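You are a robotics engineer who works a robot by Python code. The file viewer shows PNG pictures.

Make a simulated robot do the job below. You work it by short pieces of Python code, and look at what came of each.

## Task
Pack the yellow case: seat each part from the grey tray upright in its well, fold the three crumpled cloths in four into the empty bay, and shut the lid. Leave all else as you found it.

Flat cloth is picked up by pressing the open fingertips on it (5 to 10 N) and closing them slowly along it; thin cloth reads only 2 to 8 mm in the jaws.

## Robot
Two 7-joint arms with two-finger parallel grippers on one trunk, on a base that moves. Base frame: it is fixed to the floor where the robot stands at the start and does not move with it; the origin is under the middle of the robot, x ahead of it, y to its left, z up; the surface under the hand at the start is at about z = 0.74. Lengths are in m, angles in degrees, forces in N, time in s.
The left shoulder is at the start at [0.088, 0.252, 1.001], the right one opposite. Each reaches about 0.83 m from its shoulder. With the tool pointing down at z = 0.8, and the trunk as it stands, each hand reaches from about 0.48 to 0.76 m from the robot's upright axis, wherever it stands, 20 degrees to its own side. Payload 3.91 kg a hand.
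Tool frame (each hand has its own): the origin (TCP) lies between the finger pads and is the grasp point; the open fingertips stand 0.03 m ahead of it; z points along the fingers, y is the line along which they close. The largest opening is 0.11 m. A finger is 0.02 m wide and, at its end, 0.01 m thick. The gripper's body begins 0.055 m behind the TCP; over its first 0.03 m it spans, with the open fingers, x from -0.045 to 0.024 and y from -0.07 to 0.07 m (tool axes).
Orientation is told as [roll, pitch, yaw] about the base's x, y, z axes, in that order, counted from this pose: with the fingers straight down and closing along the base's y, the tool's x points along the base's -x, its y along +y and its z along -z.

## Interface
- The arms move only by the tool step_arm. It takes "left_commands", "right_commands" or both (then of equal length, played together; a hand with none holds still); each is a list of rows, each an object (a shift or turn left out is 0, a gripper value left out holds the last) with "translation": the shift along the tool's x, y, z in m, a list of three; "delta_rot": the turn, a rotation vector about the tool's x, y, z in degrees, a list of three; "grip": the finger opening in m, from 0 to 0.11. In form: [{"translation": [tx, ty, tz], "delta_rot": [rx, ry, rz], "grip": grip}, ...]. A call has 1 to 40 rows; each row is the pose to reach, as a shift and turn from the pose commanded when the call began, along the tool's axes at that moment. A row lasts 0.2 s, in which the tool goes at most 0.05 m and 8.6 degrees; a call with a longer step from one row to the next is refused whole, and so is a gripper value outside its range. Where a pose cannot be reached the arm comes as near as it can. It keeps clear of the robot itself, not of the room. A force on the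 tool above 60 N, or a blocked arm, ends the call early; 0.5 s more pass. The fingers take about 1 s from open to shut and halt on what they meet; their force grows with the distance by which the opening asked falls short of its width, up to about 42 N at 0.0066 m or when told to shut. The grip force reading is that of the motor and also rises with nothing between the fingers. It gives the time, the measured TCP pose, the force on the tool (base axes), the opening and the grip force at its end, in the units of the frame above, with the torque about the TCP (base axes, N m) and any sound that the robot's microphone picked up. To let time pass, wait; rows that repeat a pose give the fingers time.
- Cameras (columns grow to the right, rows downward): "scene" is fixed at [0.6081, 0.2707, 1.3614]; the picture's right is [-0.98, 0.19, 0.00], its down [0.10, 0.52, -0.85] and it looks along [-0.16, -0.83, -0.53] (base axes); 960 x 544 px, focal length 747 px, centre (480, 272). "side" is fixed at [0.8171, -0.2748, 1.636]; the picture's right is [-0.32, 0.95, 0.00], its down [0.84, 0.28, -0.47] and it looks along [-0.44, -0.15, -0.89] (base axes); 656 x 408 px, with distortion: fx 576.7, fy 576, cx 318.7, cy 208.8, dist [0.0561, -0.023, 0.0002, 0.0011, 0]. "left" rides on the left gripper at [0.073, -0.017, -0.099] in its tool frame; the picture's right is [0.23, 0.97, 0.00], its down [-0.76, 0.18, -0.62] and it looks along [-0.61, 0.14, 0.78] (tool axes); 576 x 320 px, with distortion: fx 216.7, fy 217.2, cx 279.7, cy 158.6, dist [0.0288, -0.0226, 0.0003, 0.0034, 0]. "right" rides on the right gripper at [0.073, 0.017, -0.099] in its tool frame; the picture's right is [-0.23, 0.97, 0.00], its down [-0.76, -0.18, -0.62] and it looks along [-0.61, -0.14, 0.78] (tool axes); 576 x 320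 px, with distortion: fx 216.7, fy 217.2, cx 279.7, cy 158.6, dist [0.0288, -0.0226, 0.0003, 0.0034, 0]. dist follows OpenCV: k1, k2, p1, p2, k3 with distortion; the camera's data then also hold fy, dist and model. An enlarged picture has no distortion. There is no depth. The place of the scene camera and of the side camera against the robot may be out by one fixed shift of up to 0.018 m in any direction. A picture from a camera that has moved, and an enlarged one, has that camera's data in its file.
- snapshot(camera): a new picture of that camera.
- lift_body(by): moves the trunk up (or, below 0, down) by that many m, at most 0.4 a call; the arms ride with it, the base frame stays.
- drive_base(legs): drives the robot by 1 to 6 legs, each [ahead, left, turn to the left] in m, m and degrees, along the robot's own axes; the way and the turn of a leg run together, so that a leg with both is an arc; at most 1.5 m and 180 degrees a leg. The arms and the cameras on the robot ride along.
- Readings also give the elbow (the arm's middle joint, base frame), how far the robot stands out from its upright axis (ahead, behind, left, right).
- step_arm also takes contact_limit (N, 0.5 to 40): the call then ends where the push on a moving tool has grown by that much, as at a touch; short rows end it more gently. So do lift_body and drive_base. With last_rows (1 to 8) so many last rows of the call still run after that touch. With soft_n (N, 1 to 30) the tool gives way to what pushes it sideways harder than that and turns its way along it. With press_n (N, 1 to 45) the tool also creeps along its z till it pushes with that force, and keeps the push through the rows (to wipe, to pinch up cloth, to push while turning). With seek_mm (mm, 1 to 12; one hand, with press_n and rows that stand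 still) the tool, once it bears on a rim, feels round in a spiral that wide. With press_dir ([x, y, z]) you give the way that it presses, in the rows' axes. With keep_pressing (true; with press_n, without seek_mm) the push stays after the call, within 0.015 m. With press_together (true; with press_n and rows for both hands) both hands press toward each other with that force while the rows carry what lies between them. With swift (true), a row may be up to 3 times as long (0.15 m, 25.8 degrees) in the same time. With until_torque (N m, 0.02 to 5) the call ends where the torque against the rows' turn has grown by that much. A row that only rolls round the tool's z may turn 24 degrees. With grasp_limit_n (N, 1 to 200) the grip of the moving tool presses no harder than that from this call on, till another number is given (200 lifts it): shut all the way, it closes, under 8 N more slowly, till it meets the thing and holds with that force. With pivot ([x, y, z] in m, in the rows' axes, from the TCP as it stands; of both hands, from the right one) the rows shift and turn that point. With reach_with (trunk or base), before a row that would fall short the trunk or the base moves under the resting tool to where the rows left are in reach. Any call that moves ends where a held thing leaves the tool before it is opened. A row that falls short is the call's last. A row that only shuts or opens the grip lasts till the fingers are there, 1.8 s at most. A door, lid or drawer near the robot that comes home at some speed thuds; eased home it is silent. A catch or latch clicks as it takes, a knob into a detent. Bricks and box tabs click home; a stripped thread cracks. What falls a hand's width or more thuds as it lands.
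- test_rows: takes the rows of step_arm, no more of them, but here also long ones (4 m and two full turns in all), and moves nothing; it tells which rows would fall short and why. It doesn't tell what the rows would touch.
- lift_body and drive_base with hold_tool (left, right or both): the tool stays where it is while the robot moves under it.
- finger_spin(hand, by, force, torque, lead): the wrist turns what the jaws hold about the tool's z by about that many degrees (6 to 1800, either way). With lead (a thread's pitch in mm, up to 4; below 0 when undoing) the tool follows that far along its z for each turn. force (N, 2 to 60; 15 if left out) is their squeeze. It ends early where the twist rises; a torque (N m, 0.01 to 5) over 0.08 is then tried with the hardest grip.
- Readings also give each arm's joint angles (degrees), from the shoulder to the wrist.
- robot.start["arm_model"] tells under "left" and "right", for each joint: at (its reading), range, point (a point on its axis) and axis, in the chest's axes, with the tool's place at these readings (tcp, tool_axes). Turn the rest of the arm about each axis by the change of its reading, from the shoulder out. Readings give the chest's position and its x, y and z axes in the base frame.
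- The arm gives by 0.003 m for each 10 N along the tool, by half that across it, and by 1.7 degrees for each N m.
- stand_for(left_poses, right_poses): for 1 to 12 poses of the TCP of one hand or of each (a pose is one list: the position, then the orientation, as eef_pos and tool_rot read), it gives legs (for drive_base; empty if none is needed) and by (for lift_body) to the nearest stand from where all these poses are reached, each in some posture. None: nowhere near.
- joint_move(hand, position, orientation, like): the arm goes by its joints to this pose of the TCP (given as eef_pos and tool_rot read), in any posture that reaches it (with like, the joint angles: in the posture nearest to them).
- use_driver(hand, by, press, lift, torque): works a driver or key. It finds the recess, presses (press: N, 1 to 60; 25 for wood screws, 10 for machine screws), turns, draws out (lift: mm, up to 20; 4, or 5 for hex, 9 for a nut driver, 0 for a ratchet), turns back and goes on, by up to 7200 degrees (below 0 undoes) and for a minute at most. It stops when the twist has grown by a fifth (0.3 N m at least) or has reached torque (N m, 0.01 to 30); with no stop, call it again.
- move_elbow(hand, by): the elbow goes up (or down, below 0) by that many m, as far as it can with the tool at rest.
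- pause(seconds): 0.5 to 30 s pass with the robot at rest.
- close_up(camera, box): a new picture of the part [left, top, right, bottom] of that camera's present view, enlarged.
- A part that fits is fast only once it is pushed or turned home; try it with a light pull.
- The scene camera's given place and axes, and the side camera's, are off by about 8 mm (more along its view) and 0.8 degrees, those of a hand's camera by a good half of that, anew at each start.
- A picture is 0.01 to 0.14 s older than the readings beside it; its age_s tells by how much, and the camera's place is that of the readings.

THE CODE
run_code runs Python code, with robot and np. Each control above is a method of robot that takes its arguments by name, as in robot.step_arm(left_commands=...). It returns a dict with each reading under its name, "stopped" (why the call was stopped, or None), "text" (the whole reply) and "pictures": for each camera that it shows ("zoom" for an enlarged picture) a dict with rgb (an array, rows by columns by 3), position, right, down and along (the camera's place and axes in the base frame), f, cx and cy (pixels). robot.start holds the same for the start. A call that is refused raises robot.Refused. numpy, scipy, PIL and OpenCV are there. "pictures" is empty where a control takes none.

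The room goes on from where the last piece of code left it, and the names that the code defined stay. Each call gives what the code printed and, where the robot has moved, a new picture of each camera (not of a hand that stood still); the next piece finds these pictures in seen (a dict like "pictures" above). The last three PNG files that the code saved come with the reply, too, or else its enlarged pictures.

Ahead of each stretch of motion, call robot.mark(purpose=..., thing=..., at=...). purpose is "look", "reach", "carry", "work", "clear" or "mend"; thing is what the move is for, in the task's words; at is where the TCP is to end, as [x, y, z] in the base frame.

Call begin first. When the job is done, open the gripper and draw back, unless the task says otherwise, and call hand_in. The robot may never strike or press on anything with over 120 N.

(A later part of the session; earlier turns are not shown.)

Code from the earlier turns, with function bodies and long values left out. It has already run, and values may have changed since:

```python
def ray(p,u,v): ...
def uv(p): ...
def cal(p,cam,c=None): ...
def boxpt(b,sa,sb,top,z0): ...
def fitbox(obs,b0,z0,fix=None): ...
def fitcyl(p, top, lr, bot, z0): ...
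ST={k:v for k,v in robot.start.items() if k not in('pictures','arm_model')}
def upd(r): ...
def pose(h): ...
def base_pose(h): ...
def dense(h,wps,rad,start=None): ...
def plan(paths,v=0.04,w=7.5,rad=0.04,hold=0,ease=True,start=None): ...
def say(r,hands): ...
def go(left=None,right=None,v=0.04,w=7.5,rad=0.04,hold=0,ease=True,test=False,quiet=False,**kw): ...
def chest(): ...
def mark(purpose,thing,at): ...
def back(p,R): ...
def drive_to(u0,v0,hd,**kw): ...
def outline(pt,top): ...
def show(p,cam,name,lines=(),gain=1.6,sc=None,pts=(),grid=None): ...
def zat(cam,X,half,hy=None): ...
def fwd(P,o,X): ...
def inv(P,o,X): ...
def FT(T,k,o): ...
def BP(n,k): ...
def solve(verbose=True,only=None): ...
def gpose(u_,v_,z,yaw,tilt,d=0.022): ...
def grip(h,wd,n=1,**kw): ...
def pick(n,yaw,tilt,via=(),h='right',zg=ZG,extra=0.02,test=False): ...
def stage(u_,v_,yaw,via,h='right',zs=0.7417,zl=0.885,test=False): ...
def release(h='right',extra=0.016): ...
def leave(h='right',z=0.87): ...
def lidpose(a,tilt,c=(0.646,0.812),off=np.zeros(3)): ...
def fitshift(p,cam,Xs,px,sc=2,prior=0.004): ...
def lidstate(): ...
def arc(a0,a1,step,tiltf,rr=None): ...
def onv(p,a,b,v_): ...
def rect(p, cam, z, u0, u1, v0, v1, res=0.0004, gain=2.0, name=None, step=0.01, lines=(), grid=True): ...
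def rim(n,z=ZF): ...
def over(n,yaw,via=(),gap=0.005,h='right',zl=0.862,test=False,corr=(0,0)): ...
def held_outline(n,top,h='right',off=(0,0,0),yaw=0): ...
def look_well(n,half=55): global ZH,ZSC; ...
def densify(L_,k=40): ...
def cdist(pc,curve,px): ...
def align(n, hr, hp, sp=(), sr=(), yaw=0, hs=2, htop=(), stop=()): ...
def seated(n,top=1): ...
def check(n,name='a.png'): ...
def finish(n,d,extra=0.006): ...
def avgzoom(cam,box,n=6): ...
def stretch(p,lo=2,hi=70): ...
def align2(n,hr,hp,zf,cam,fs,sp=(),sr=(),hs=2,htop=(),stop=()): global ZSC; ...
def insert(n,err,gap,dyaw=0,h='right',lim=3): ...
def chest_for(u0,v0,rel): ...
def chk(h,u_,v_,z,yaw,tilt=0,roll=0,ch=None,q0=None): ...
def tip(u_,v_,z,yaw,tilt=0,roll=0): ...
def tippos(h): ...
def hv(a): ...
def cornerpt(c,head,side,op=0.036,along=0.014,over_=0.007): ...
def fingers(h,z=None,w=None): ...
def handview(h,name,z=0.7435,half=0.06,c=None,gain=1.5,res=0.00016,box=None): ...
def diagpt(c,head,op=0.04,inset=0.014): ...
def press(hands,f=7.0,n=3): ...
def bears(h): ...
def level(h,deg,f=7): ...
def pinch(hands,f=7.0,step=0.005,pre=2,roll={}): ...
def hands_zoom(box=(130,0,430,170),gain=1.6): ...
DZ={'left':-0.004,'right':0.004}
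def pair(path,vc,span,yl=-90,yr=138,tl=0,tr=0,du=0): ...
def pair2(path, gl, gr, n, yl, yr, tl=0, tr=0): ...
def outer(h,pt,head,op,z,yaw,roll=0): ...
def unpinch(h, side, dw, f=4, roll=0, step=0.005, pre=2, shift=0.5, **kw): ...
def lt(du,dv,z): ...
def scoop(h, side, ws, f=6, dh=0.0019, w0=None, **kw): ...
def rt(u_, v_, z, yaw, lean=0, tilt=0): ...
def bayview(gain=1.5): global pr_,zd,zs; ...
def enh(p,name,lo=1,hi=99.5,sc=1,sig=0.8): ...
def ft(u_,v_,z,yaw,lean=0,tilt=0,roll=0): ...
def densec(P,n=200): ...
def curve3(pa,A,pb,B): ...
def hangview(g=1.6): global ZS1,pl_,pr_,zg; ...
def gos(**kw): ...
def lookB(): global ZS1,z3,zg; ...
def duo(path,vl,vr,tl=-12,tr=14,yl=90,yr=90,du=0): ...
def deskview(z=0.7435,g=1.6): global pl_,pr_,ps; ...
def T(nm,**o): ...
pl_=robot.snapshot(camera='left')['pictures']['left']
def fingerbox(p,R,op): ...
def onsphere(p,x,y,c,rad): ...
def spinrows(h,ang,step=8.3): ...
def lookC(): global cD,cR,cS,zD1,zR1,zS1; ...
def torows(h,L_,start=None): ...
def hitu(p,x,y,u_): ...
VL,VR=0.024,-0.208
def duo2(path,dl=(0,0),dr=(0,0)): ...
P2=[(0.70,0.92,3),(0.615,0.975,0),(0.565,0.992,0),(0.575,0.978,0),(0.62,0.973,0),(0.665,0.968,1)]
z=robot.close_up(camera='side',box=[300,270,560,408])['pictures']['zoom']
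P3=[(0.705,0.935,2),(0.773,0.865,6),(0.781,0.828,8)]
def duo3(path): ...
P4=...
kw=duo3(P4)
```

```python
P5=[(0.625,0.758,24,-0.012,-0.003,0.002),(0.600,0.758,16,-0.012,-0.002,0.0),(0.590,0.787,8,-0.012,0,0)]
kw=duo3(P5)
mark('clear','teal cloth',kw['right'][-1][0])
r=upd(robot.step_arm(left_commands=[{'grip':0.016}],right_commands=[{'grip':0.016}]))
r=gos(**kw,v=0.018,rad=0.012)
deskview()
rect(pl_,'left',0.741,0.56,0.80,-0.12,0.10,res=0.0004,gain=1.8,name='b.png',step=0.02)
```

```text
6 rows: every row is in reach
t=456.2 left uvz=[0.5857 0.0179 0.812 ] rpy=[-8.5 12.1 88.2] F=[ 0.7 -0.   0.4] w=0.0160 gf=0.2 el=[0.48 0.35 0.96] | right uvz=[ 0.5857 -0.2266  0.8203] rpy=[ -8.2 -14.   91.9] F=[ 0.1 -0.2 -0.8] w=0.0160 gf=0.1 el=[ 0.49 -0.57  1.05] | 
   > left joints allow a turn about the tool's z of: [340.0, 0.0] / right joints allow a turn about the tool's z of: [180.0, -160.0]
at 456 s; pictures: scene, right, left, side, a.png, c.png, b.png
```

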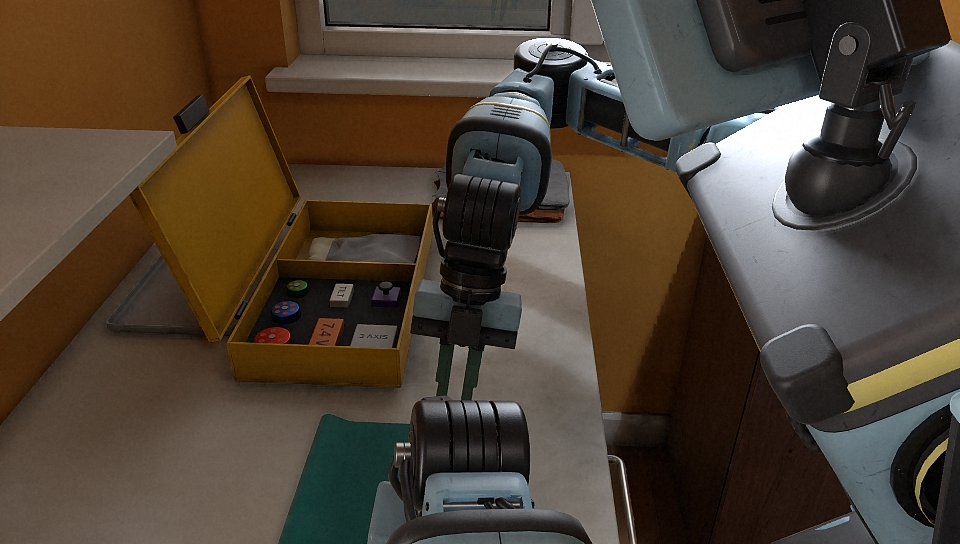

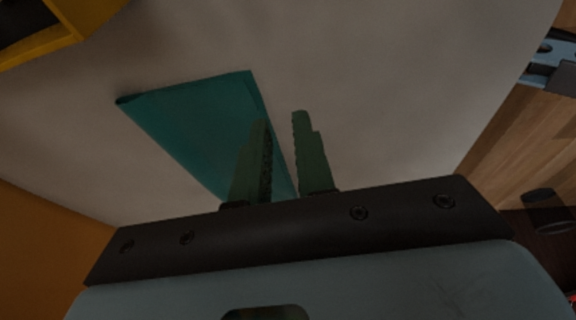

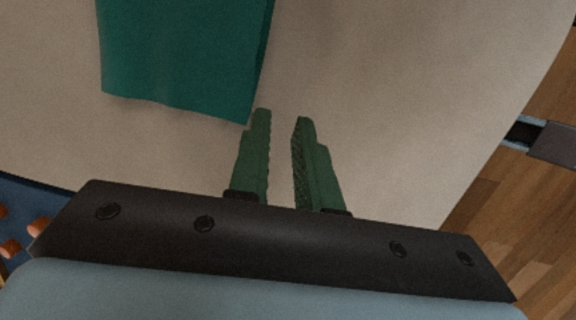

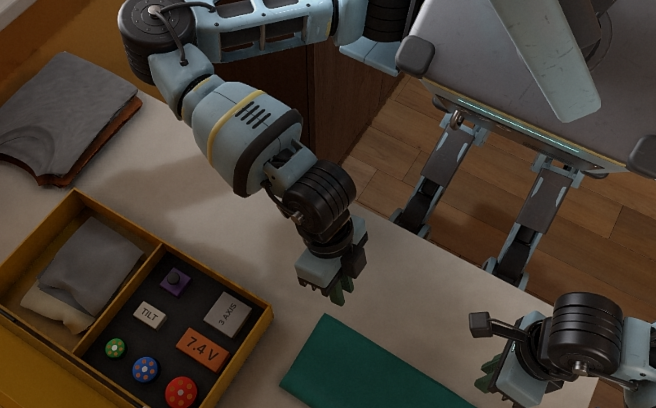

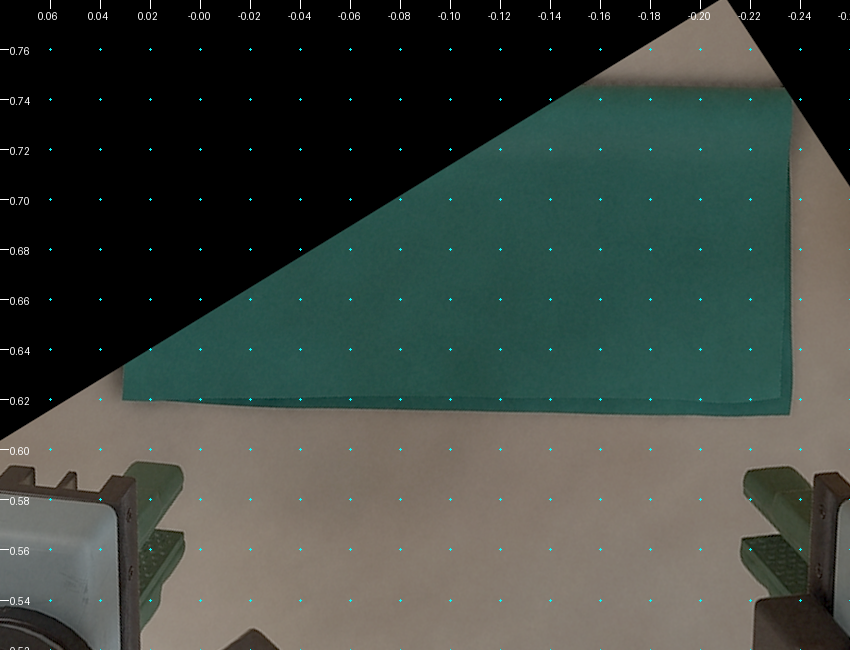

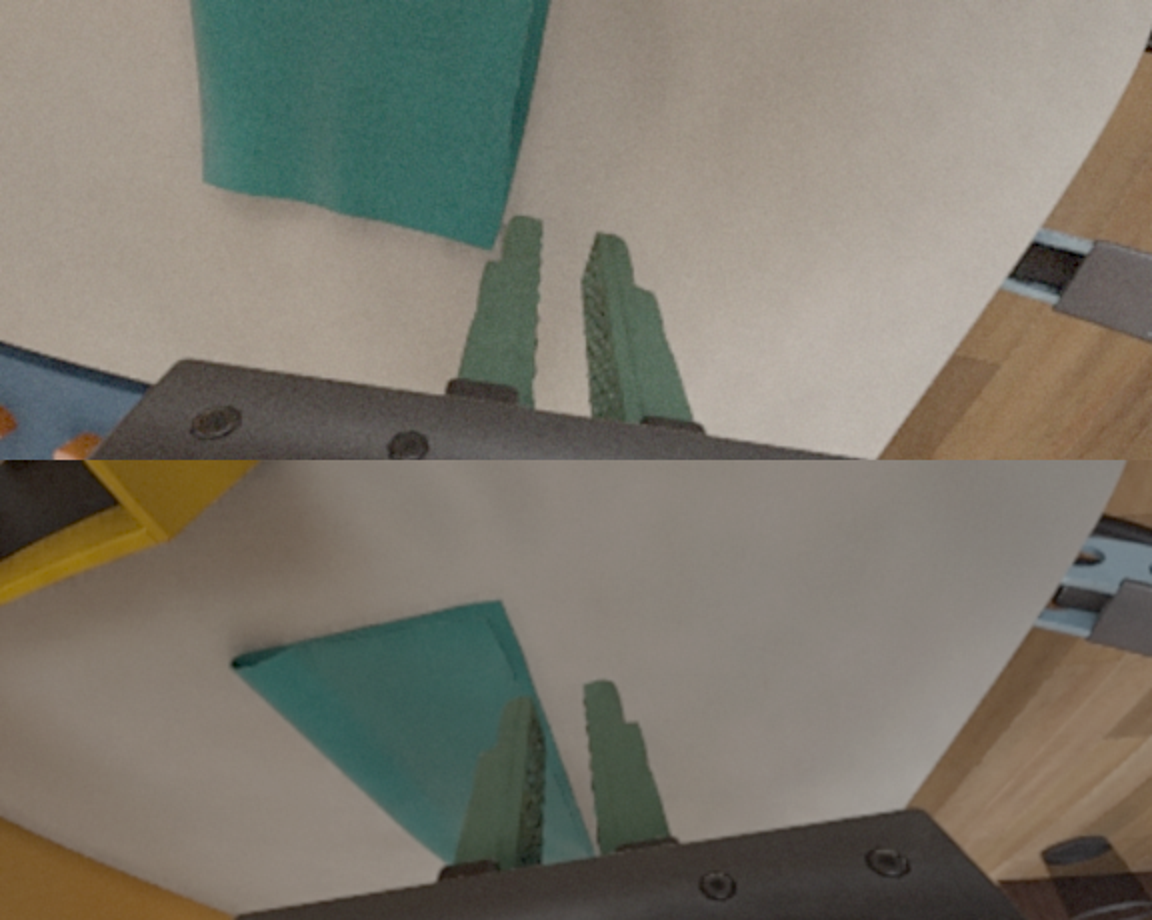

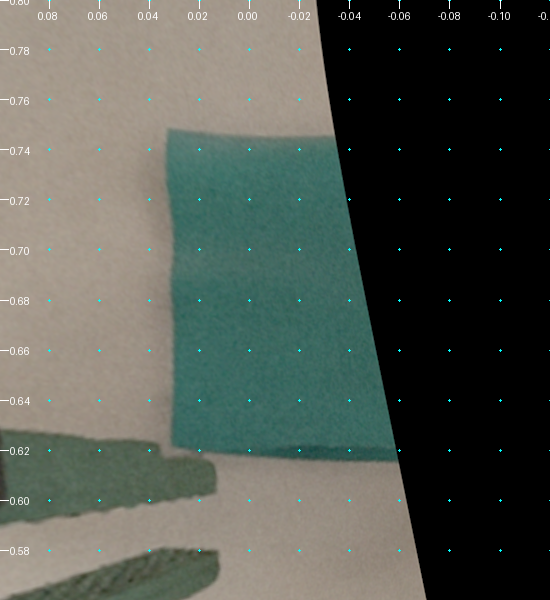

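```python
HV=tip(0.68,-0.2215,0.764,180,0,-0.7)
mark('reach','teal cloth',tip(0.68,-0.2215,0.75,180)[0])
r=gos(right=[tip(0.635,-0.22,0.80,135,6)+(0.038,),HV],left=[tip(0.575,0.06,0.84,65,-5)+(0.03,),tip(0.56,0.12,0.88,30,5)],w=8.2)
zp=handview('right','a.png',z=0.7475,half=0.07)
ps=robot.close_up(camera='side',box=[250,270,400,408])['pictures']['zoom'];enh(ps,'b.png',sc=2)
```

```text
13 rows: every row is in reach
t=459.3 left uvz=[0.5581 0.1186 0.9094] rpy=[ 0.3 -5.1 30.1] F=[0.2 0.3 0.5] w=0.0300 gf=0.0 el=[0.45 0.39 1.03] | right uvz=[ 0.68   -0.2221  0.7936] rpy=[ -0.6   0.  180. ] F=[ 0.  -0.2 -0.7] w=0.0380 gf=0.0 el=[ 0.54 -0.49  1.03] | 
   > left joints allow a turn about the tool's z of: [270.0, -60.0] / right joints allow a turn about the tool's z of: [300.0, -60.0]
at 459 s; pictures: scene, right, left, side, a.png, b.png
```

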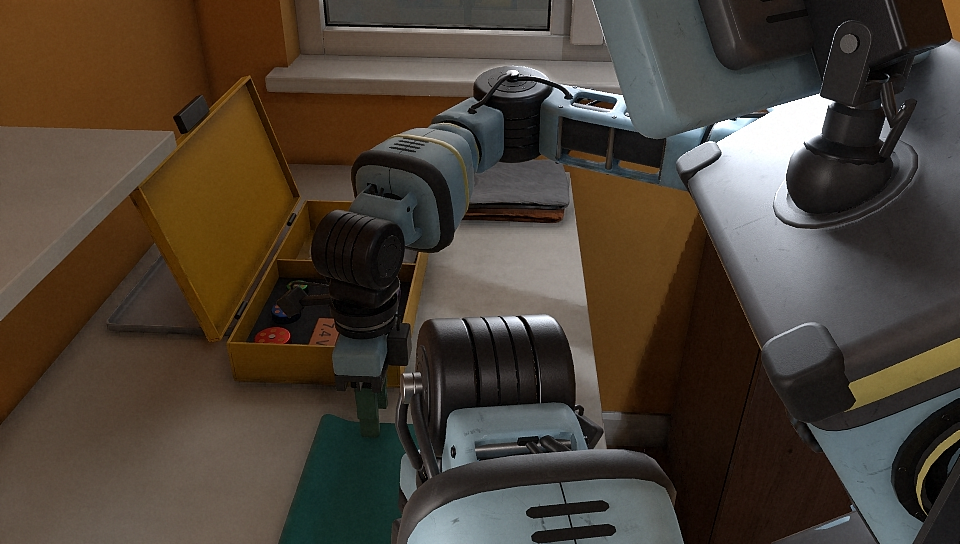

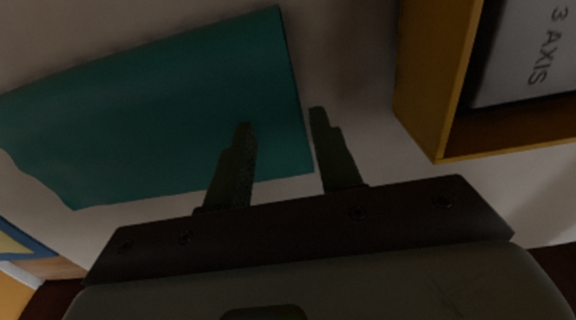

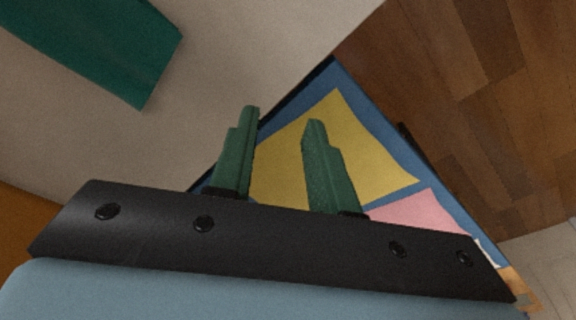

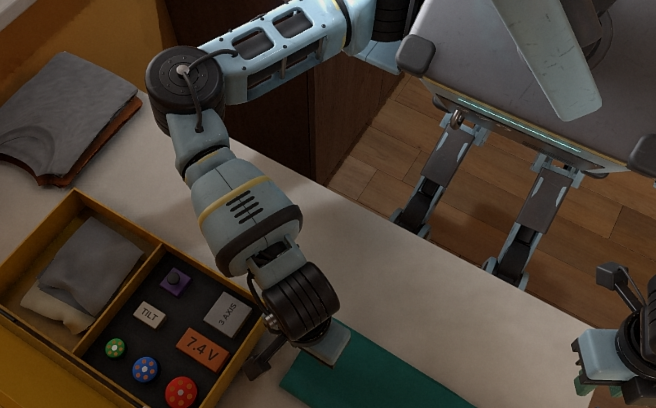

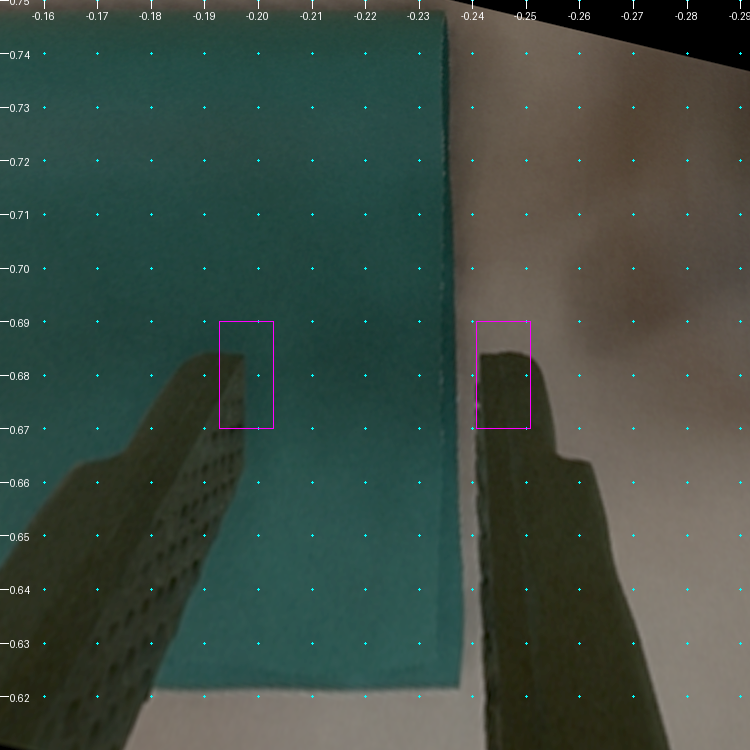

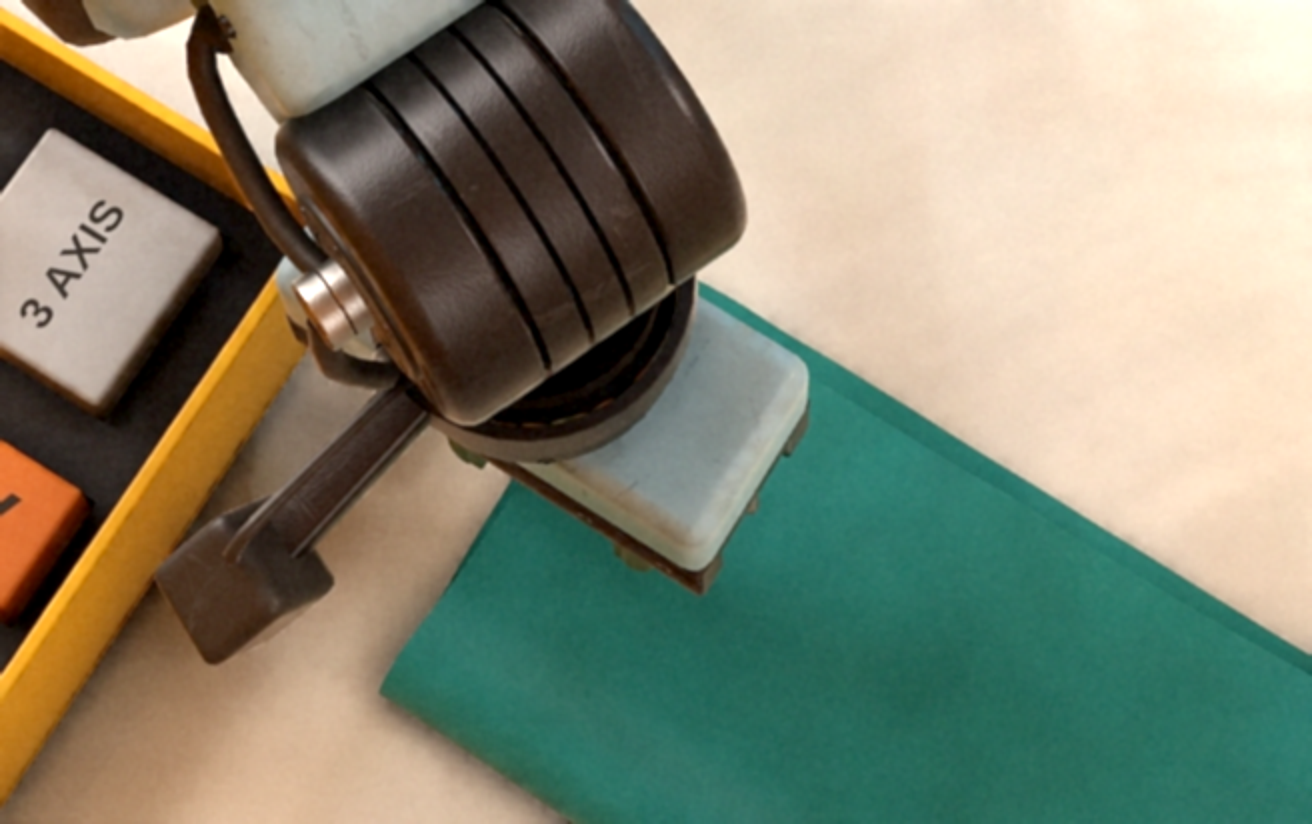

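```python
r=go(right=[tip(0.685,-0.221,0.7498,180,0,-0.7)],v=0.012,quiet=True)
press(['right'],6)
print(bears('right'))
```

```text
t=460.8 right uvz=[ 0.685  -0.2209  0.7755] rpy=[ -0.8   0.2 180. ] F=[-0.9 -1.6  7.5] w=0.0376 gf=0.1 el=[ 0.54 -0.49  1.02] | 
   > right joints allow a turn about the tool's z of: [280.0, -50.0]
right tip z 0.7455031070321714 F tool [-0.8  1.5 -7.5] bears at y -0.0231
(np.float64(-0.02310037138650591), np.float64(-7.524987144303627))
at 461 s; pictures: scene, right, side
```

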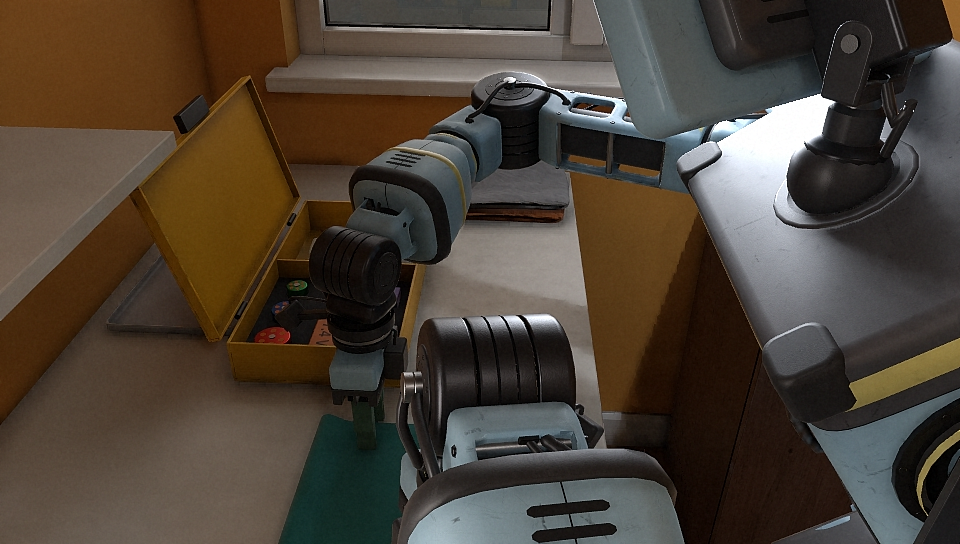

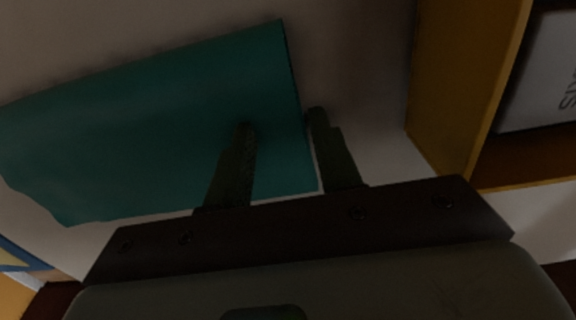

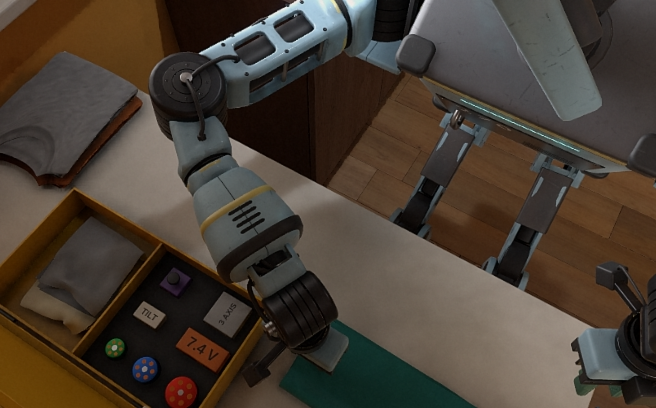

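```python
r=upd(robot.step_arm(right_commands=[{'delta_rot':[0.5,0,0]},{'delta_rot':[1.0,0,0]},{'delta_rot':[1.0,0,0]}],press_n=6,pivot=[0,0,0.03]));say(r,['right']);print(tippos('right'),bears('right'))
```

```text
t=461.6 right uvz=[ 0.685  -0.2212  0.7755] rpy=[ -1.3   0.3 180. ] F=[-0.5 -0.5  5.9] w=0.0380 gf=0.1 el=[ 0.54 -0.49  1.02] | 
   > right joints allow a turn about the tool's z of: [280.0, -50.0]
[ 0.6851 -0.2205  0.7455] (np.float64(0.02150934375223275), np.float64(-5.912849690755261))
at 462 s; pictures: scene, side
```

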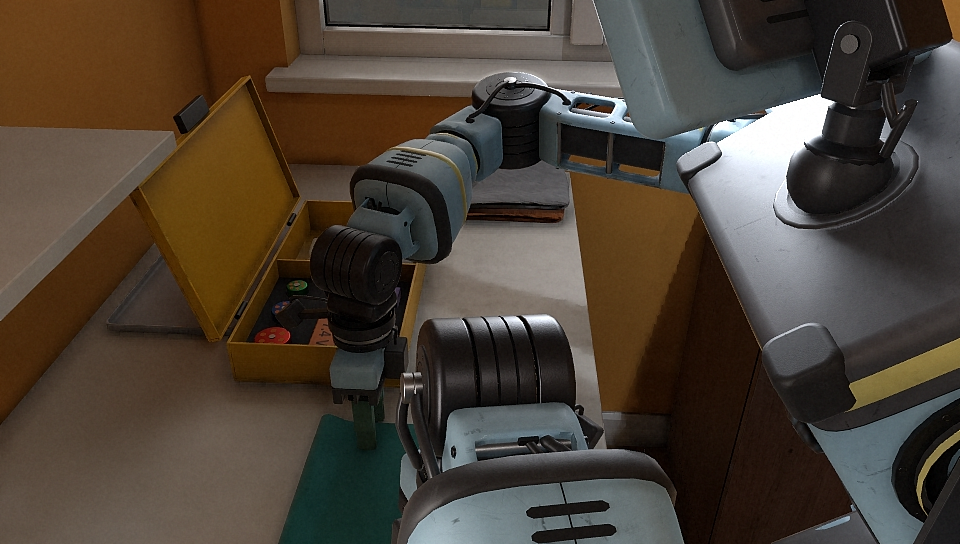

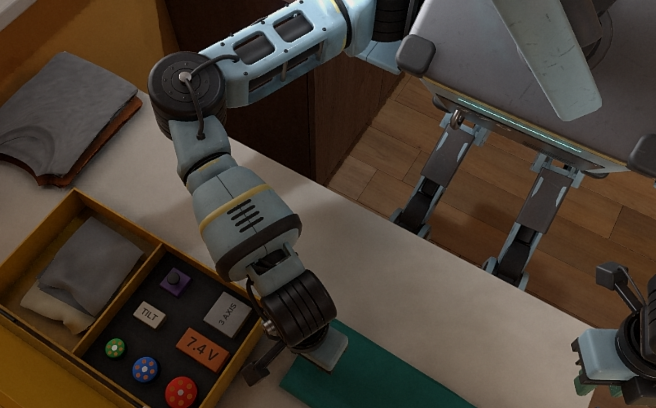

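```python
def scoop2(h,side,ws,f=6,dh=0.0019,r0=0.0):
    w0=ST[h+'_gripper_width'];rows=[]
    for w in ws:
        we=max(w,0.012);dr=np.degrees(dh/(we+0.01)-dh/(max(w0,0.012)+0.01))
        rows.append({'translation':[0,float(-side*(w0-max(w,0.004))/2),0],'delta_rot':[float(side*dr+r0),0,0],'grip':float(w)})
    r=upd(robot.step_arm(**{h+'_commands':rows},press_n=f,pivot=[0,0,0.03]));say(r,[h]);print('tip',tippos(h),'bears',bears(h));return r
scoop2('right',1,[0.034,0.030,0.026,0.022,0.018],r0=-0.4)
z3=robot.close_up(camera='right',box=[215,60,375,190])['pictures']['zoom'];enh(z3,'a.png',sc=2,hi=90)
```

```text
t=463.0 right uvz=[ 0.6852 -0.2133  0.7755] rpy=[ -2.8   0.2 179.8] F=[ 0.8 -3.9  5.7] w=0.0175 gf=1.4 el=[ 0.54 -0.49  1.02] | 
   > right joints allow a turn about the tool's z of: [280.0, -50.0]
tip [ 0.6853 -0.2119  0.7455] bears (np.float64(0.01031629532329576), np.float64(-5.882036126210082))
at 463 s; pictures: scene, right, side, a.png
```

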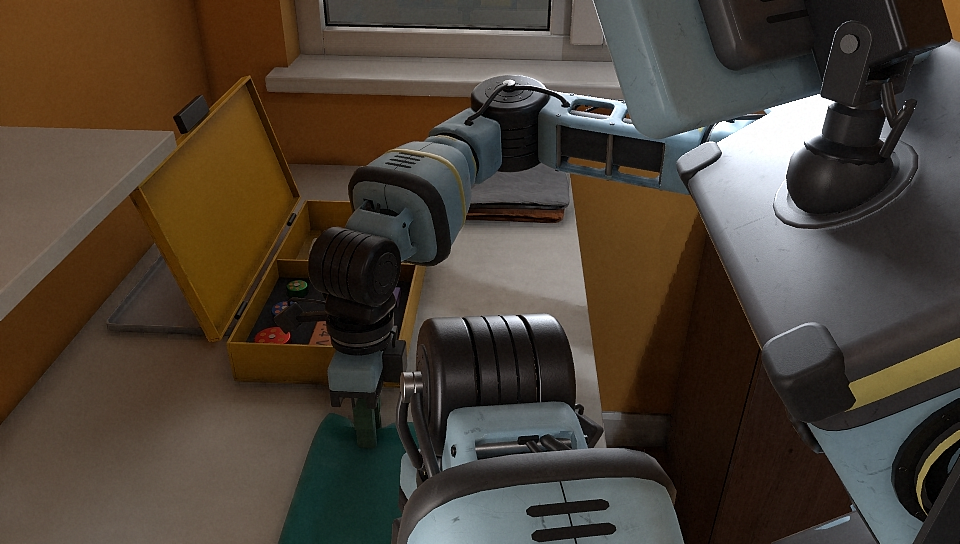

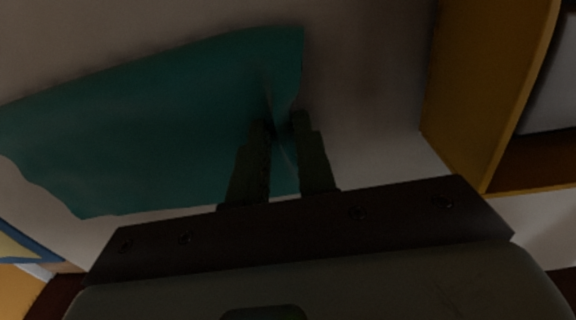

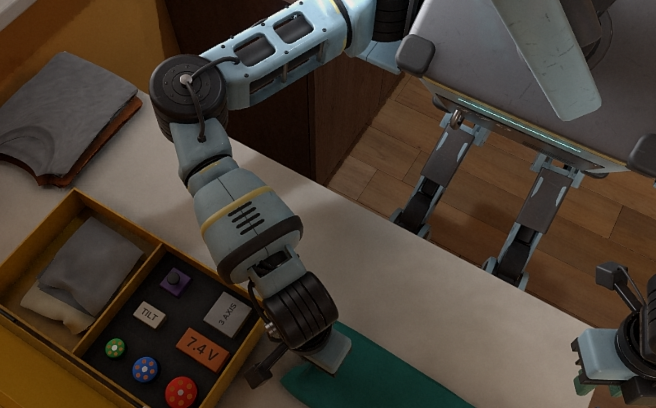

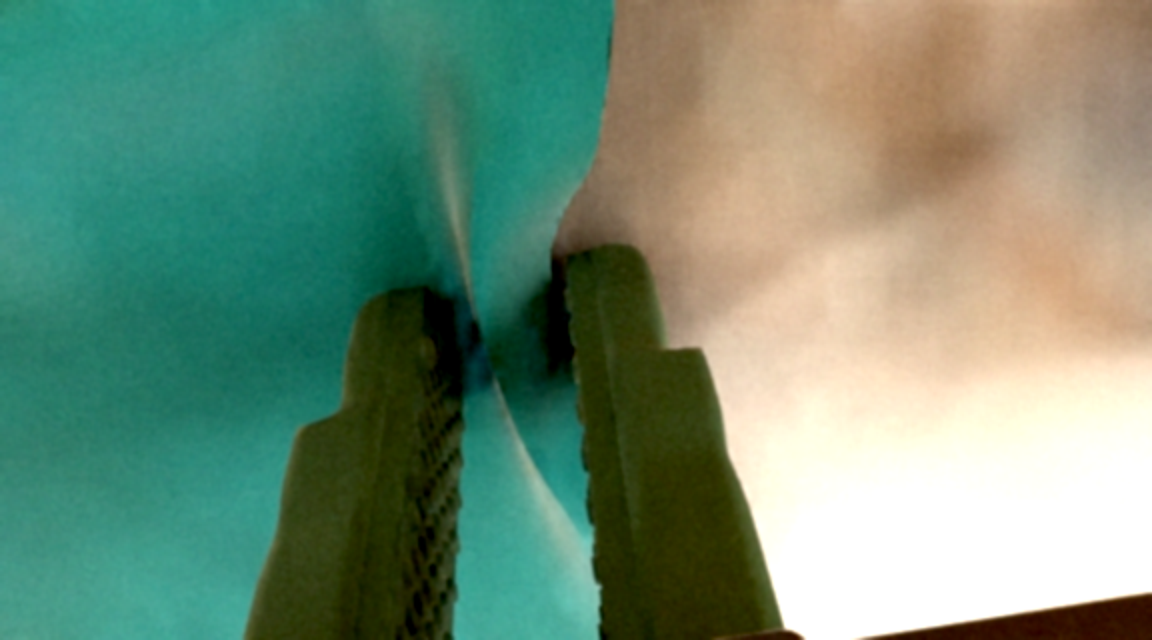

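```python
scoop('right',1,[0.012,0,0],f=5)
z3=robot.close_up(camera='right',box=[200,10,400,190])['pictures']['zoom'];enh(z3,'a.png',sc=2,hi=90)
zs=robot.close_up(camera='scene',box=[290,385,440,480])['pictures']['zoom'];enh(zs,'b.png',hi=80)
```

```text
t=463.8 right uvz=[ 0.6854 -0.2062  0.7755] rpy=[ -3.8   0.2 180. ] F=[ 0.  -1.8  4.9] w=0.0057 gf=25.0 el=[ 0.54 -0.49  1.02] | 
   > right joints allow a turn about the tool's z of: [280.0, -50.0]
tip [ 0.6855 -0.2042  0.7456] bears (np.float64(-0.013634845703644729), np.float64(-5.011380707589264))
at 464 s; pictures: scene, right, side, a.png, b.png
```

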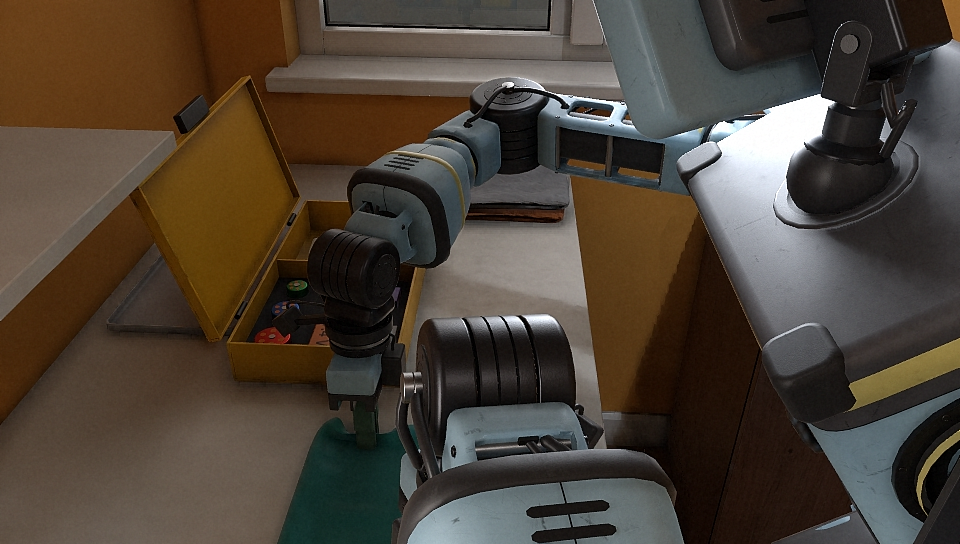

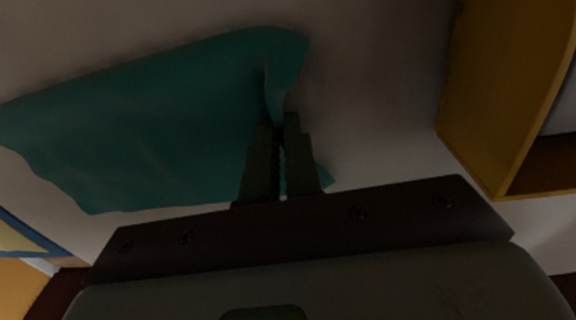

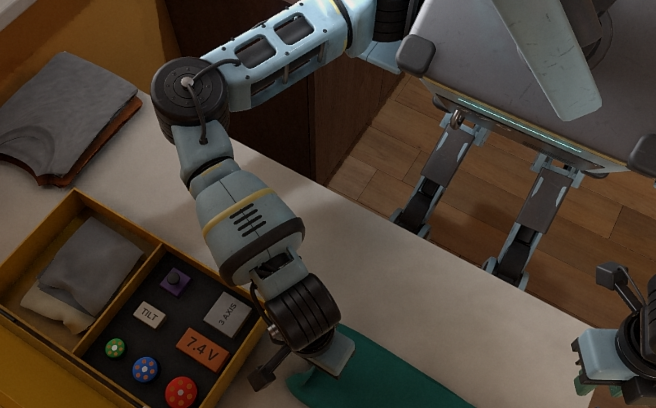

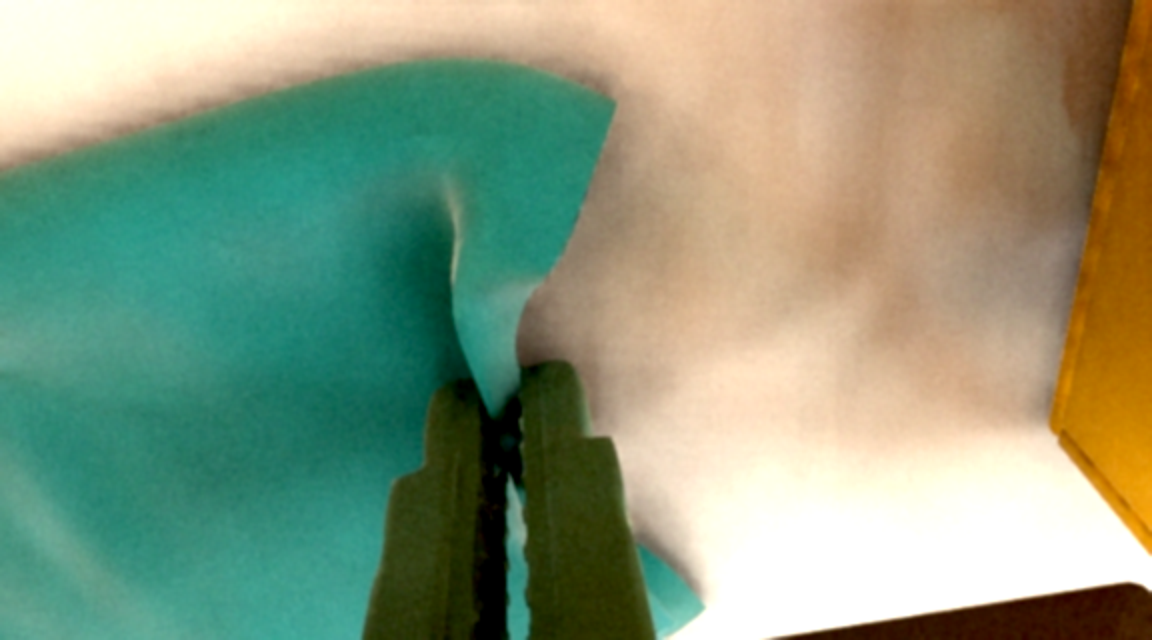

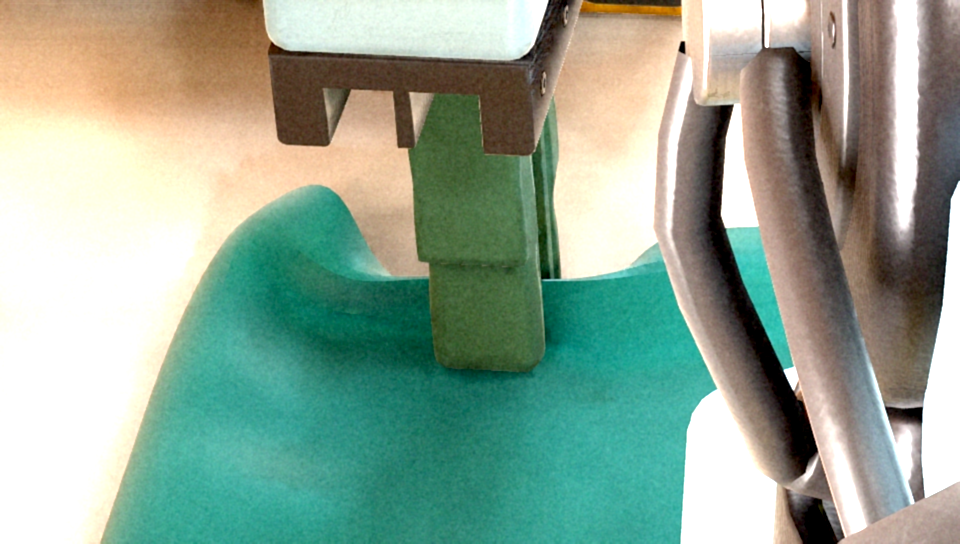

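```python
mark('carry','teal cloth',rt(0.70,-0.59,1.02,90,15)[0])
r=gos(right=[tip(0.685,-0.198,0.79,180,0,-2)+(0.0,),tip(0.685,-0.155,0.90,178),tip(0.685,-0.14,1.0,172),tip(0.685,-0.17,1.065,158)],v=0.03)
z3=robot.snapshot(camera='right')['pictures']['right'];show(z3,'right','a.png',gain=2)
zs=robot.close_up(camera='scene',box=[200,130,520,480])['pictures']['zoom'];enh(zs,'b.png',hi=90)
zl=robot.snapshot(camera='left')['pictures']['left'];show(zl,'left','c.png',gain=2)
```

```text
13 rows: every row is in reach
t=466.8 right uvz=[ 0.6846 -0.1707  1.0947] rpy=[ -0.2  -0.1 158.2] F=[-0.1  0.1 -1.1] w=0.0046 gf=42.0 el=[ 0.52 -0.41  1.18] | 
   > right joints allow a turn about the tool's z of: [280.0, -70.0]
at 468 s; pictures: scene, right, side, a.png, b.png, c.png
```

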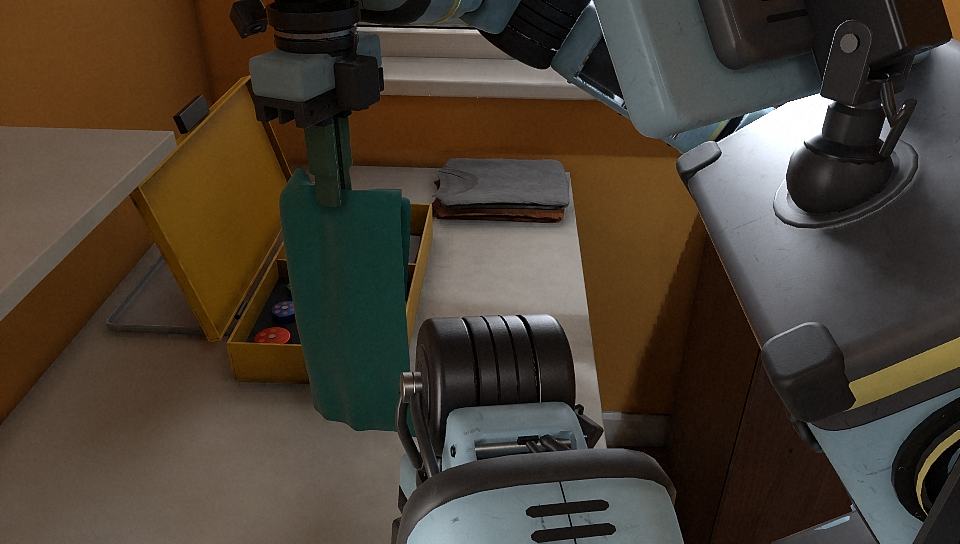

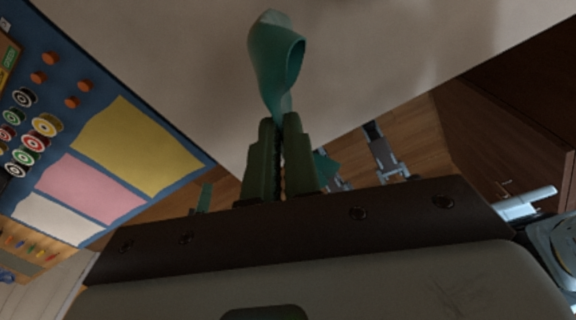

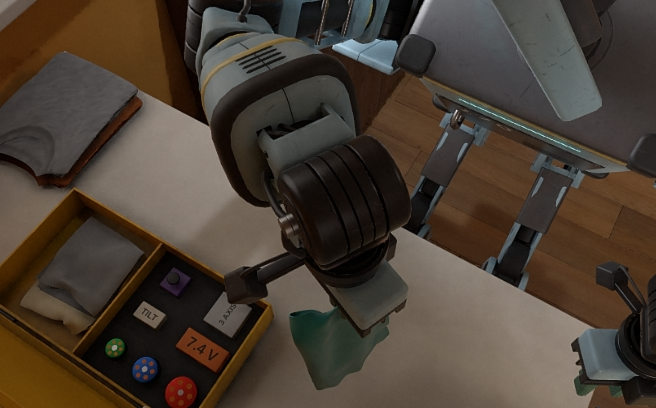

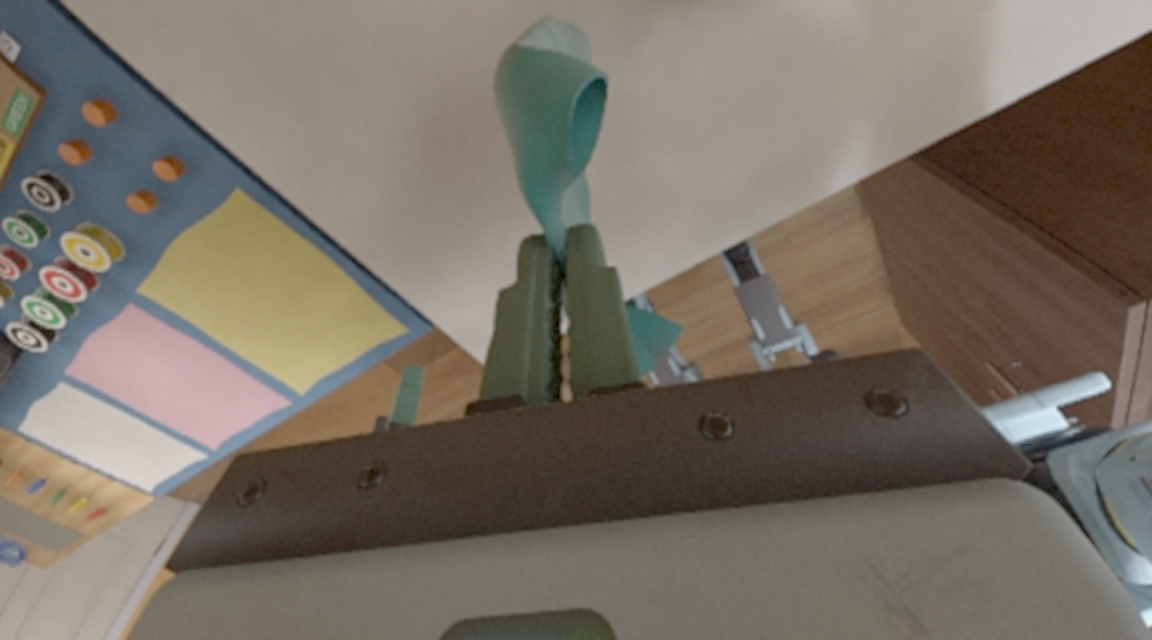

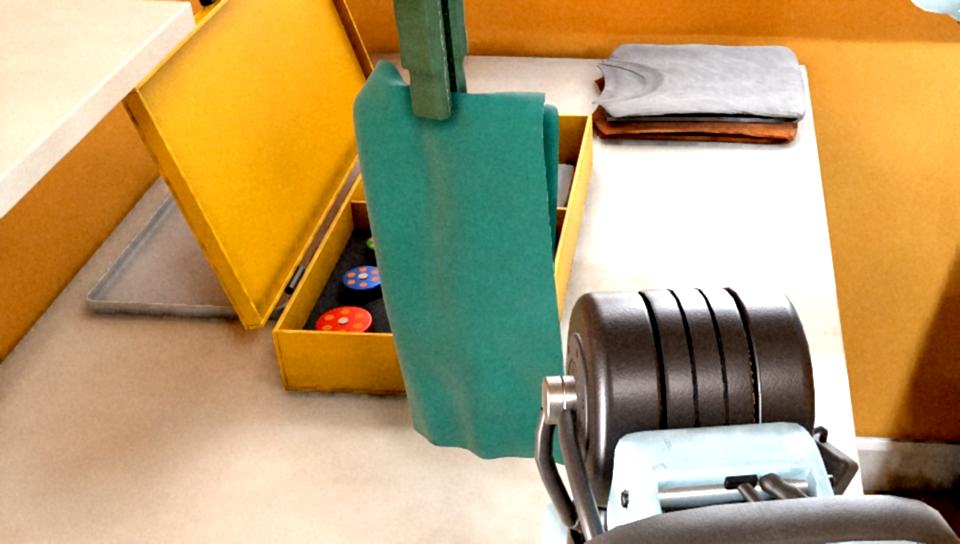

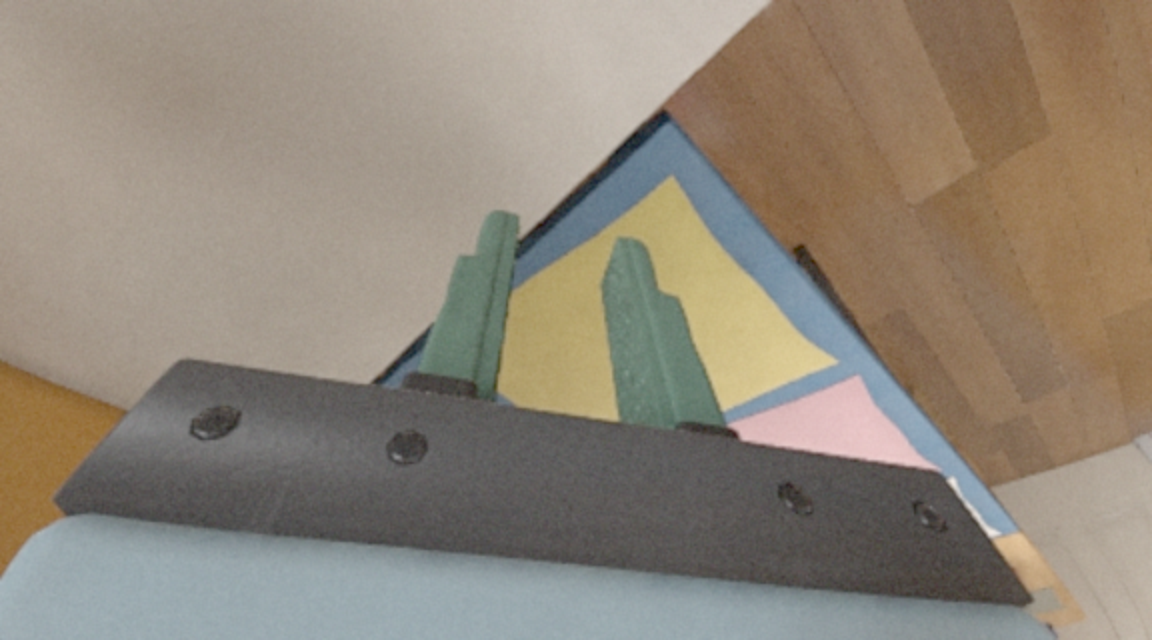

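```python
p,R=pose('right');cs=cal(zs,'scene')
def hitplane(pc,x,y,p0,n):
    o,d=ray(pc,x,y);return o+d*((p0-o)@n)/(d@n)
for q in [(432,118),(415,432),(445,447),(485,457),(535,456),(357,105),(545,95)]:
    X=hitplane(cs,*q,p,R[:,1]);print(q,uv(X),(R.T@(X-p)-[0,0,0.03]).round(3))
bayview()
```

```text
(432, 118) [ 0.6927 -0.1738  1.0544] [ 0.009 -0.     0.01 ]
(415, 432) [ 0.732  -0.1885  0.8054] [0.051 0.    0.259]
(445, 447) [ 0.7098 -0.1797  0.8011] [0.027 0.    0.264]
(485, 457) [ 0.6799 -0.1678  0.8048] [-0.005  0.     0.26 ]
(535, 456) [ 0.6434 -0.1533  0.8213] [-0.044  0.     0.243]
(357, 105) [ 0.7409 -0.193   1.0515] [ 0.061 -0.     0.013]
(545, 95) [ 0.624  -0.1465  1.084 ] [-0.065 -0.    -0.019]
at 469 s; pictures: a.png, b.png, c.png
```

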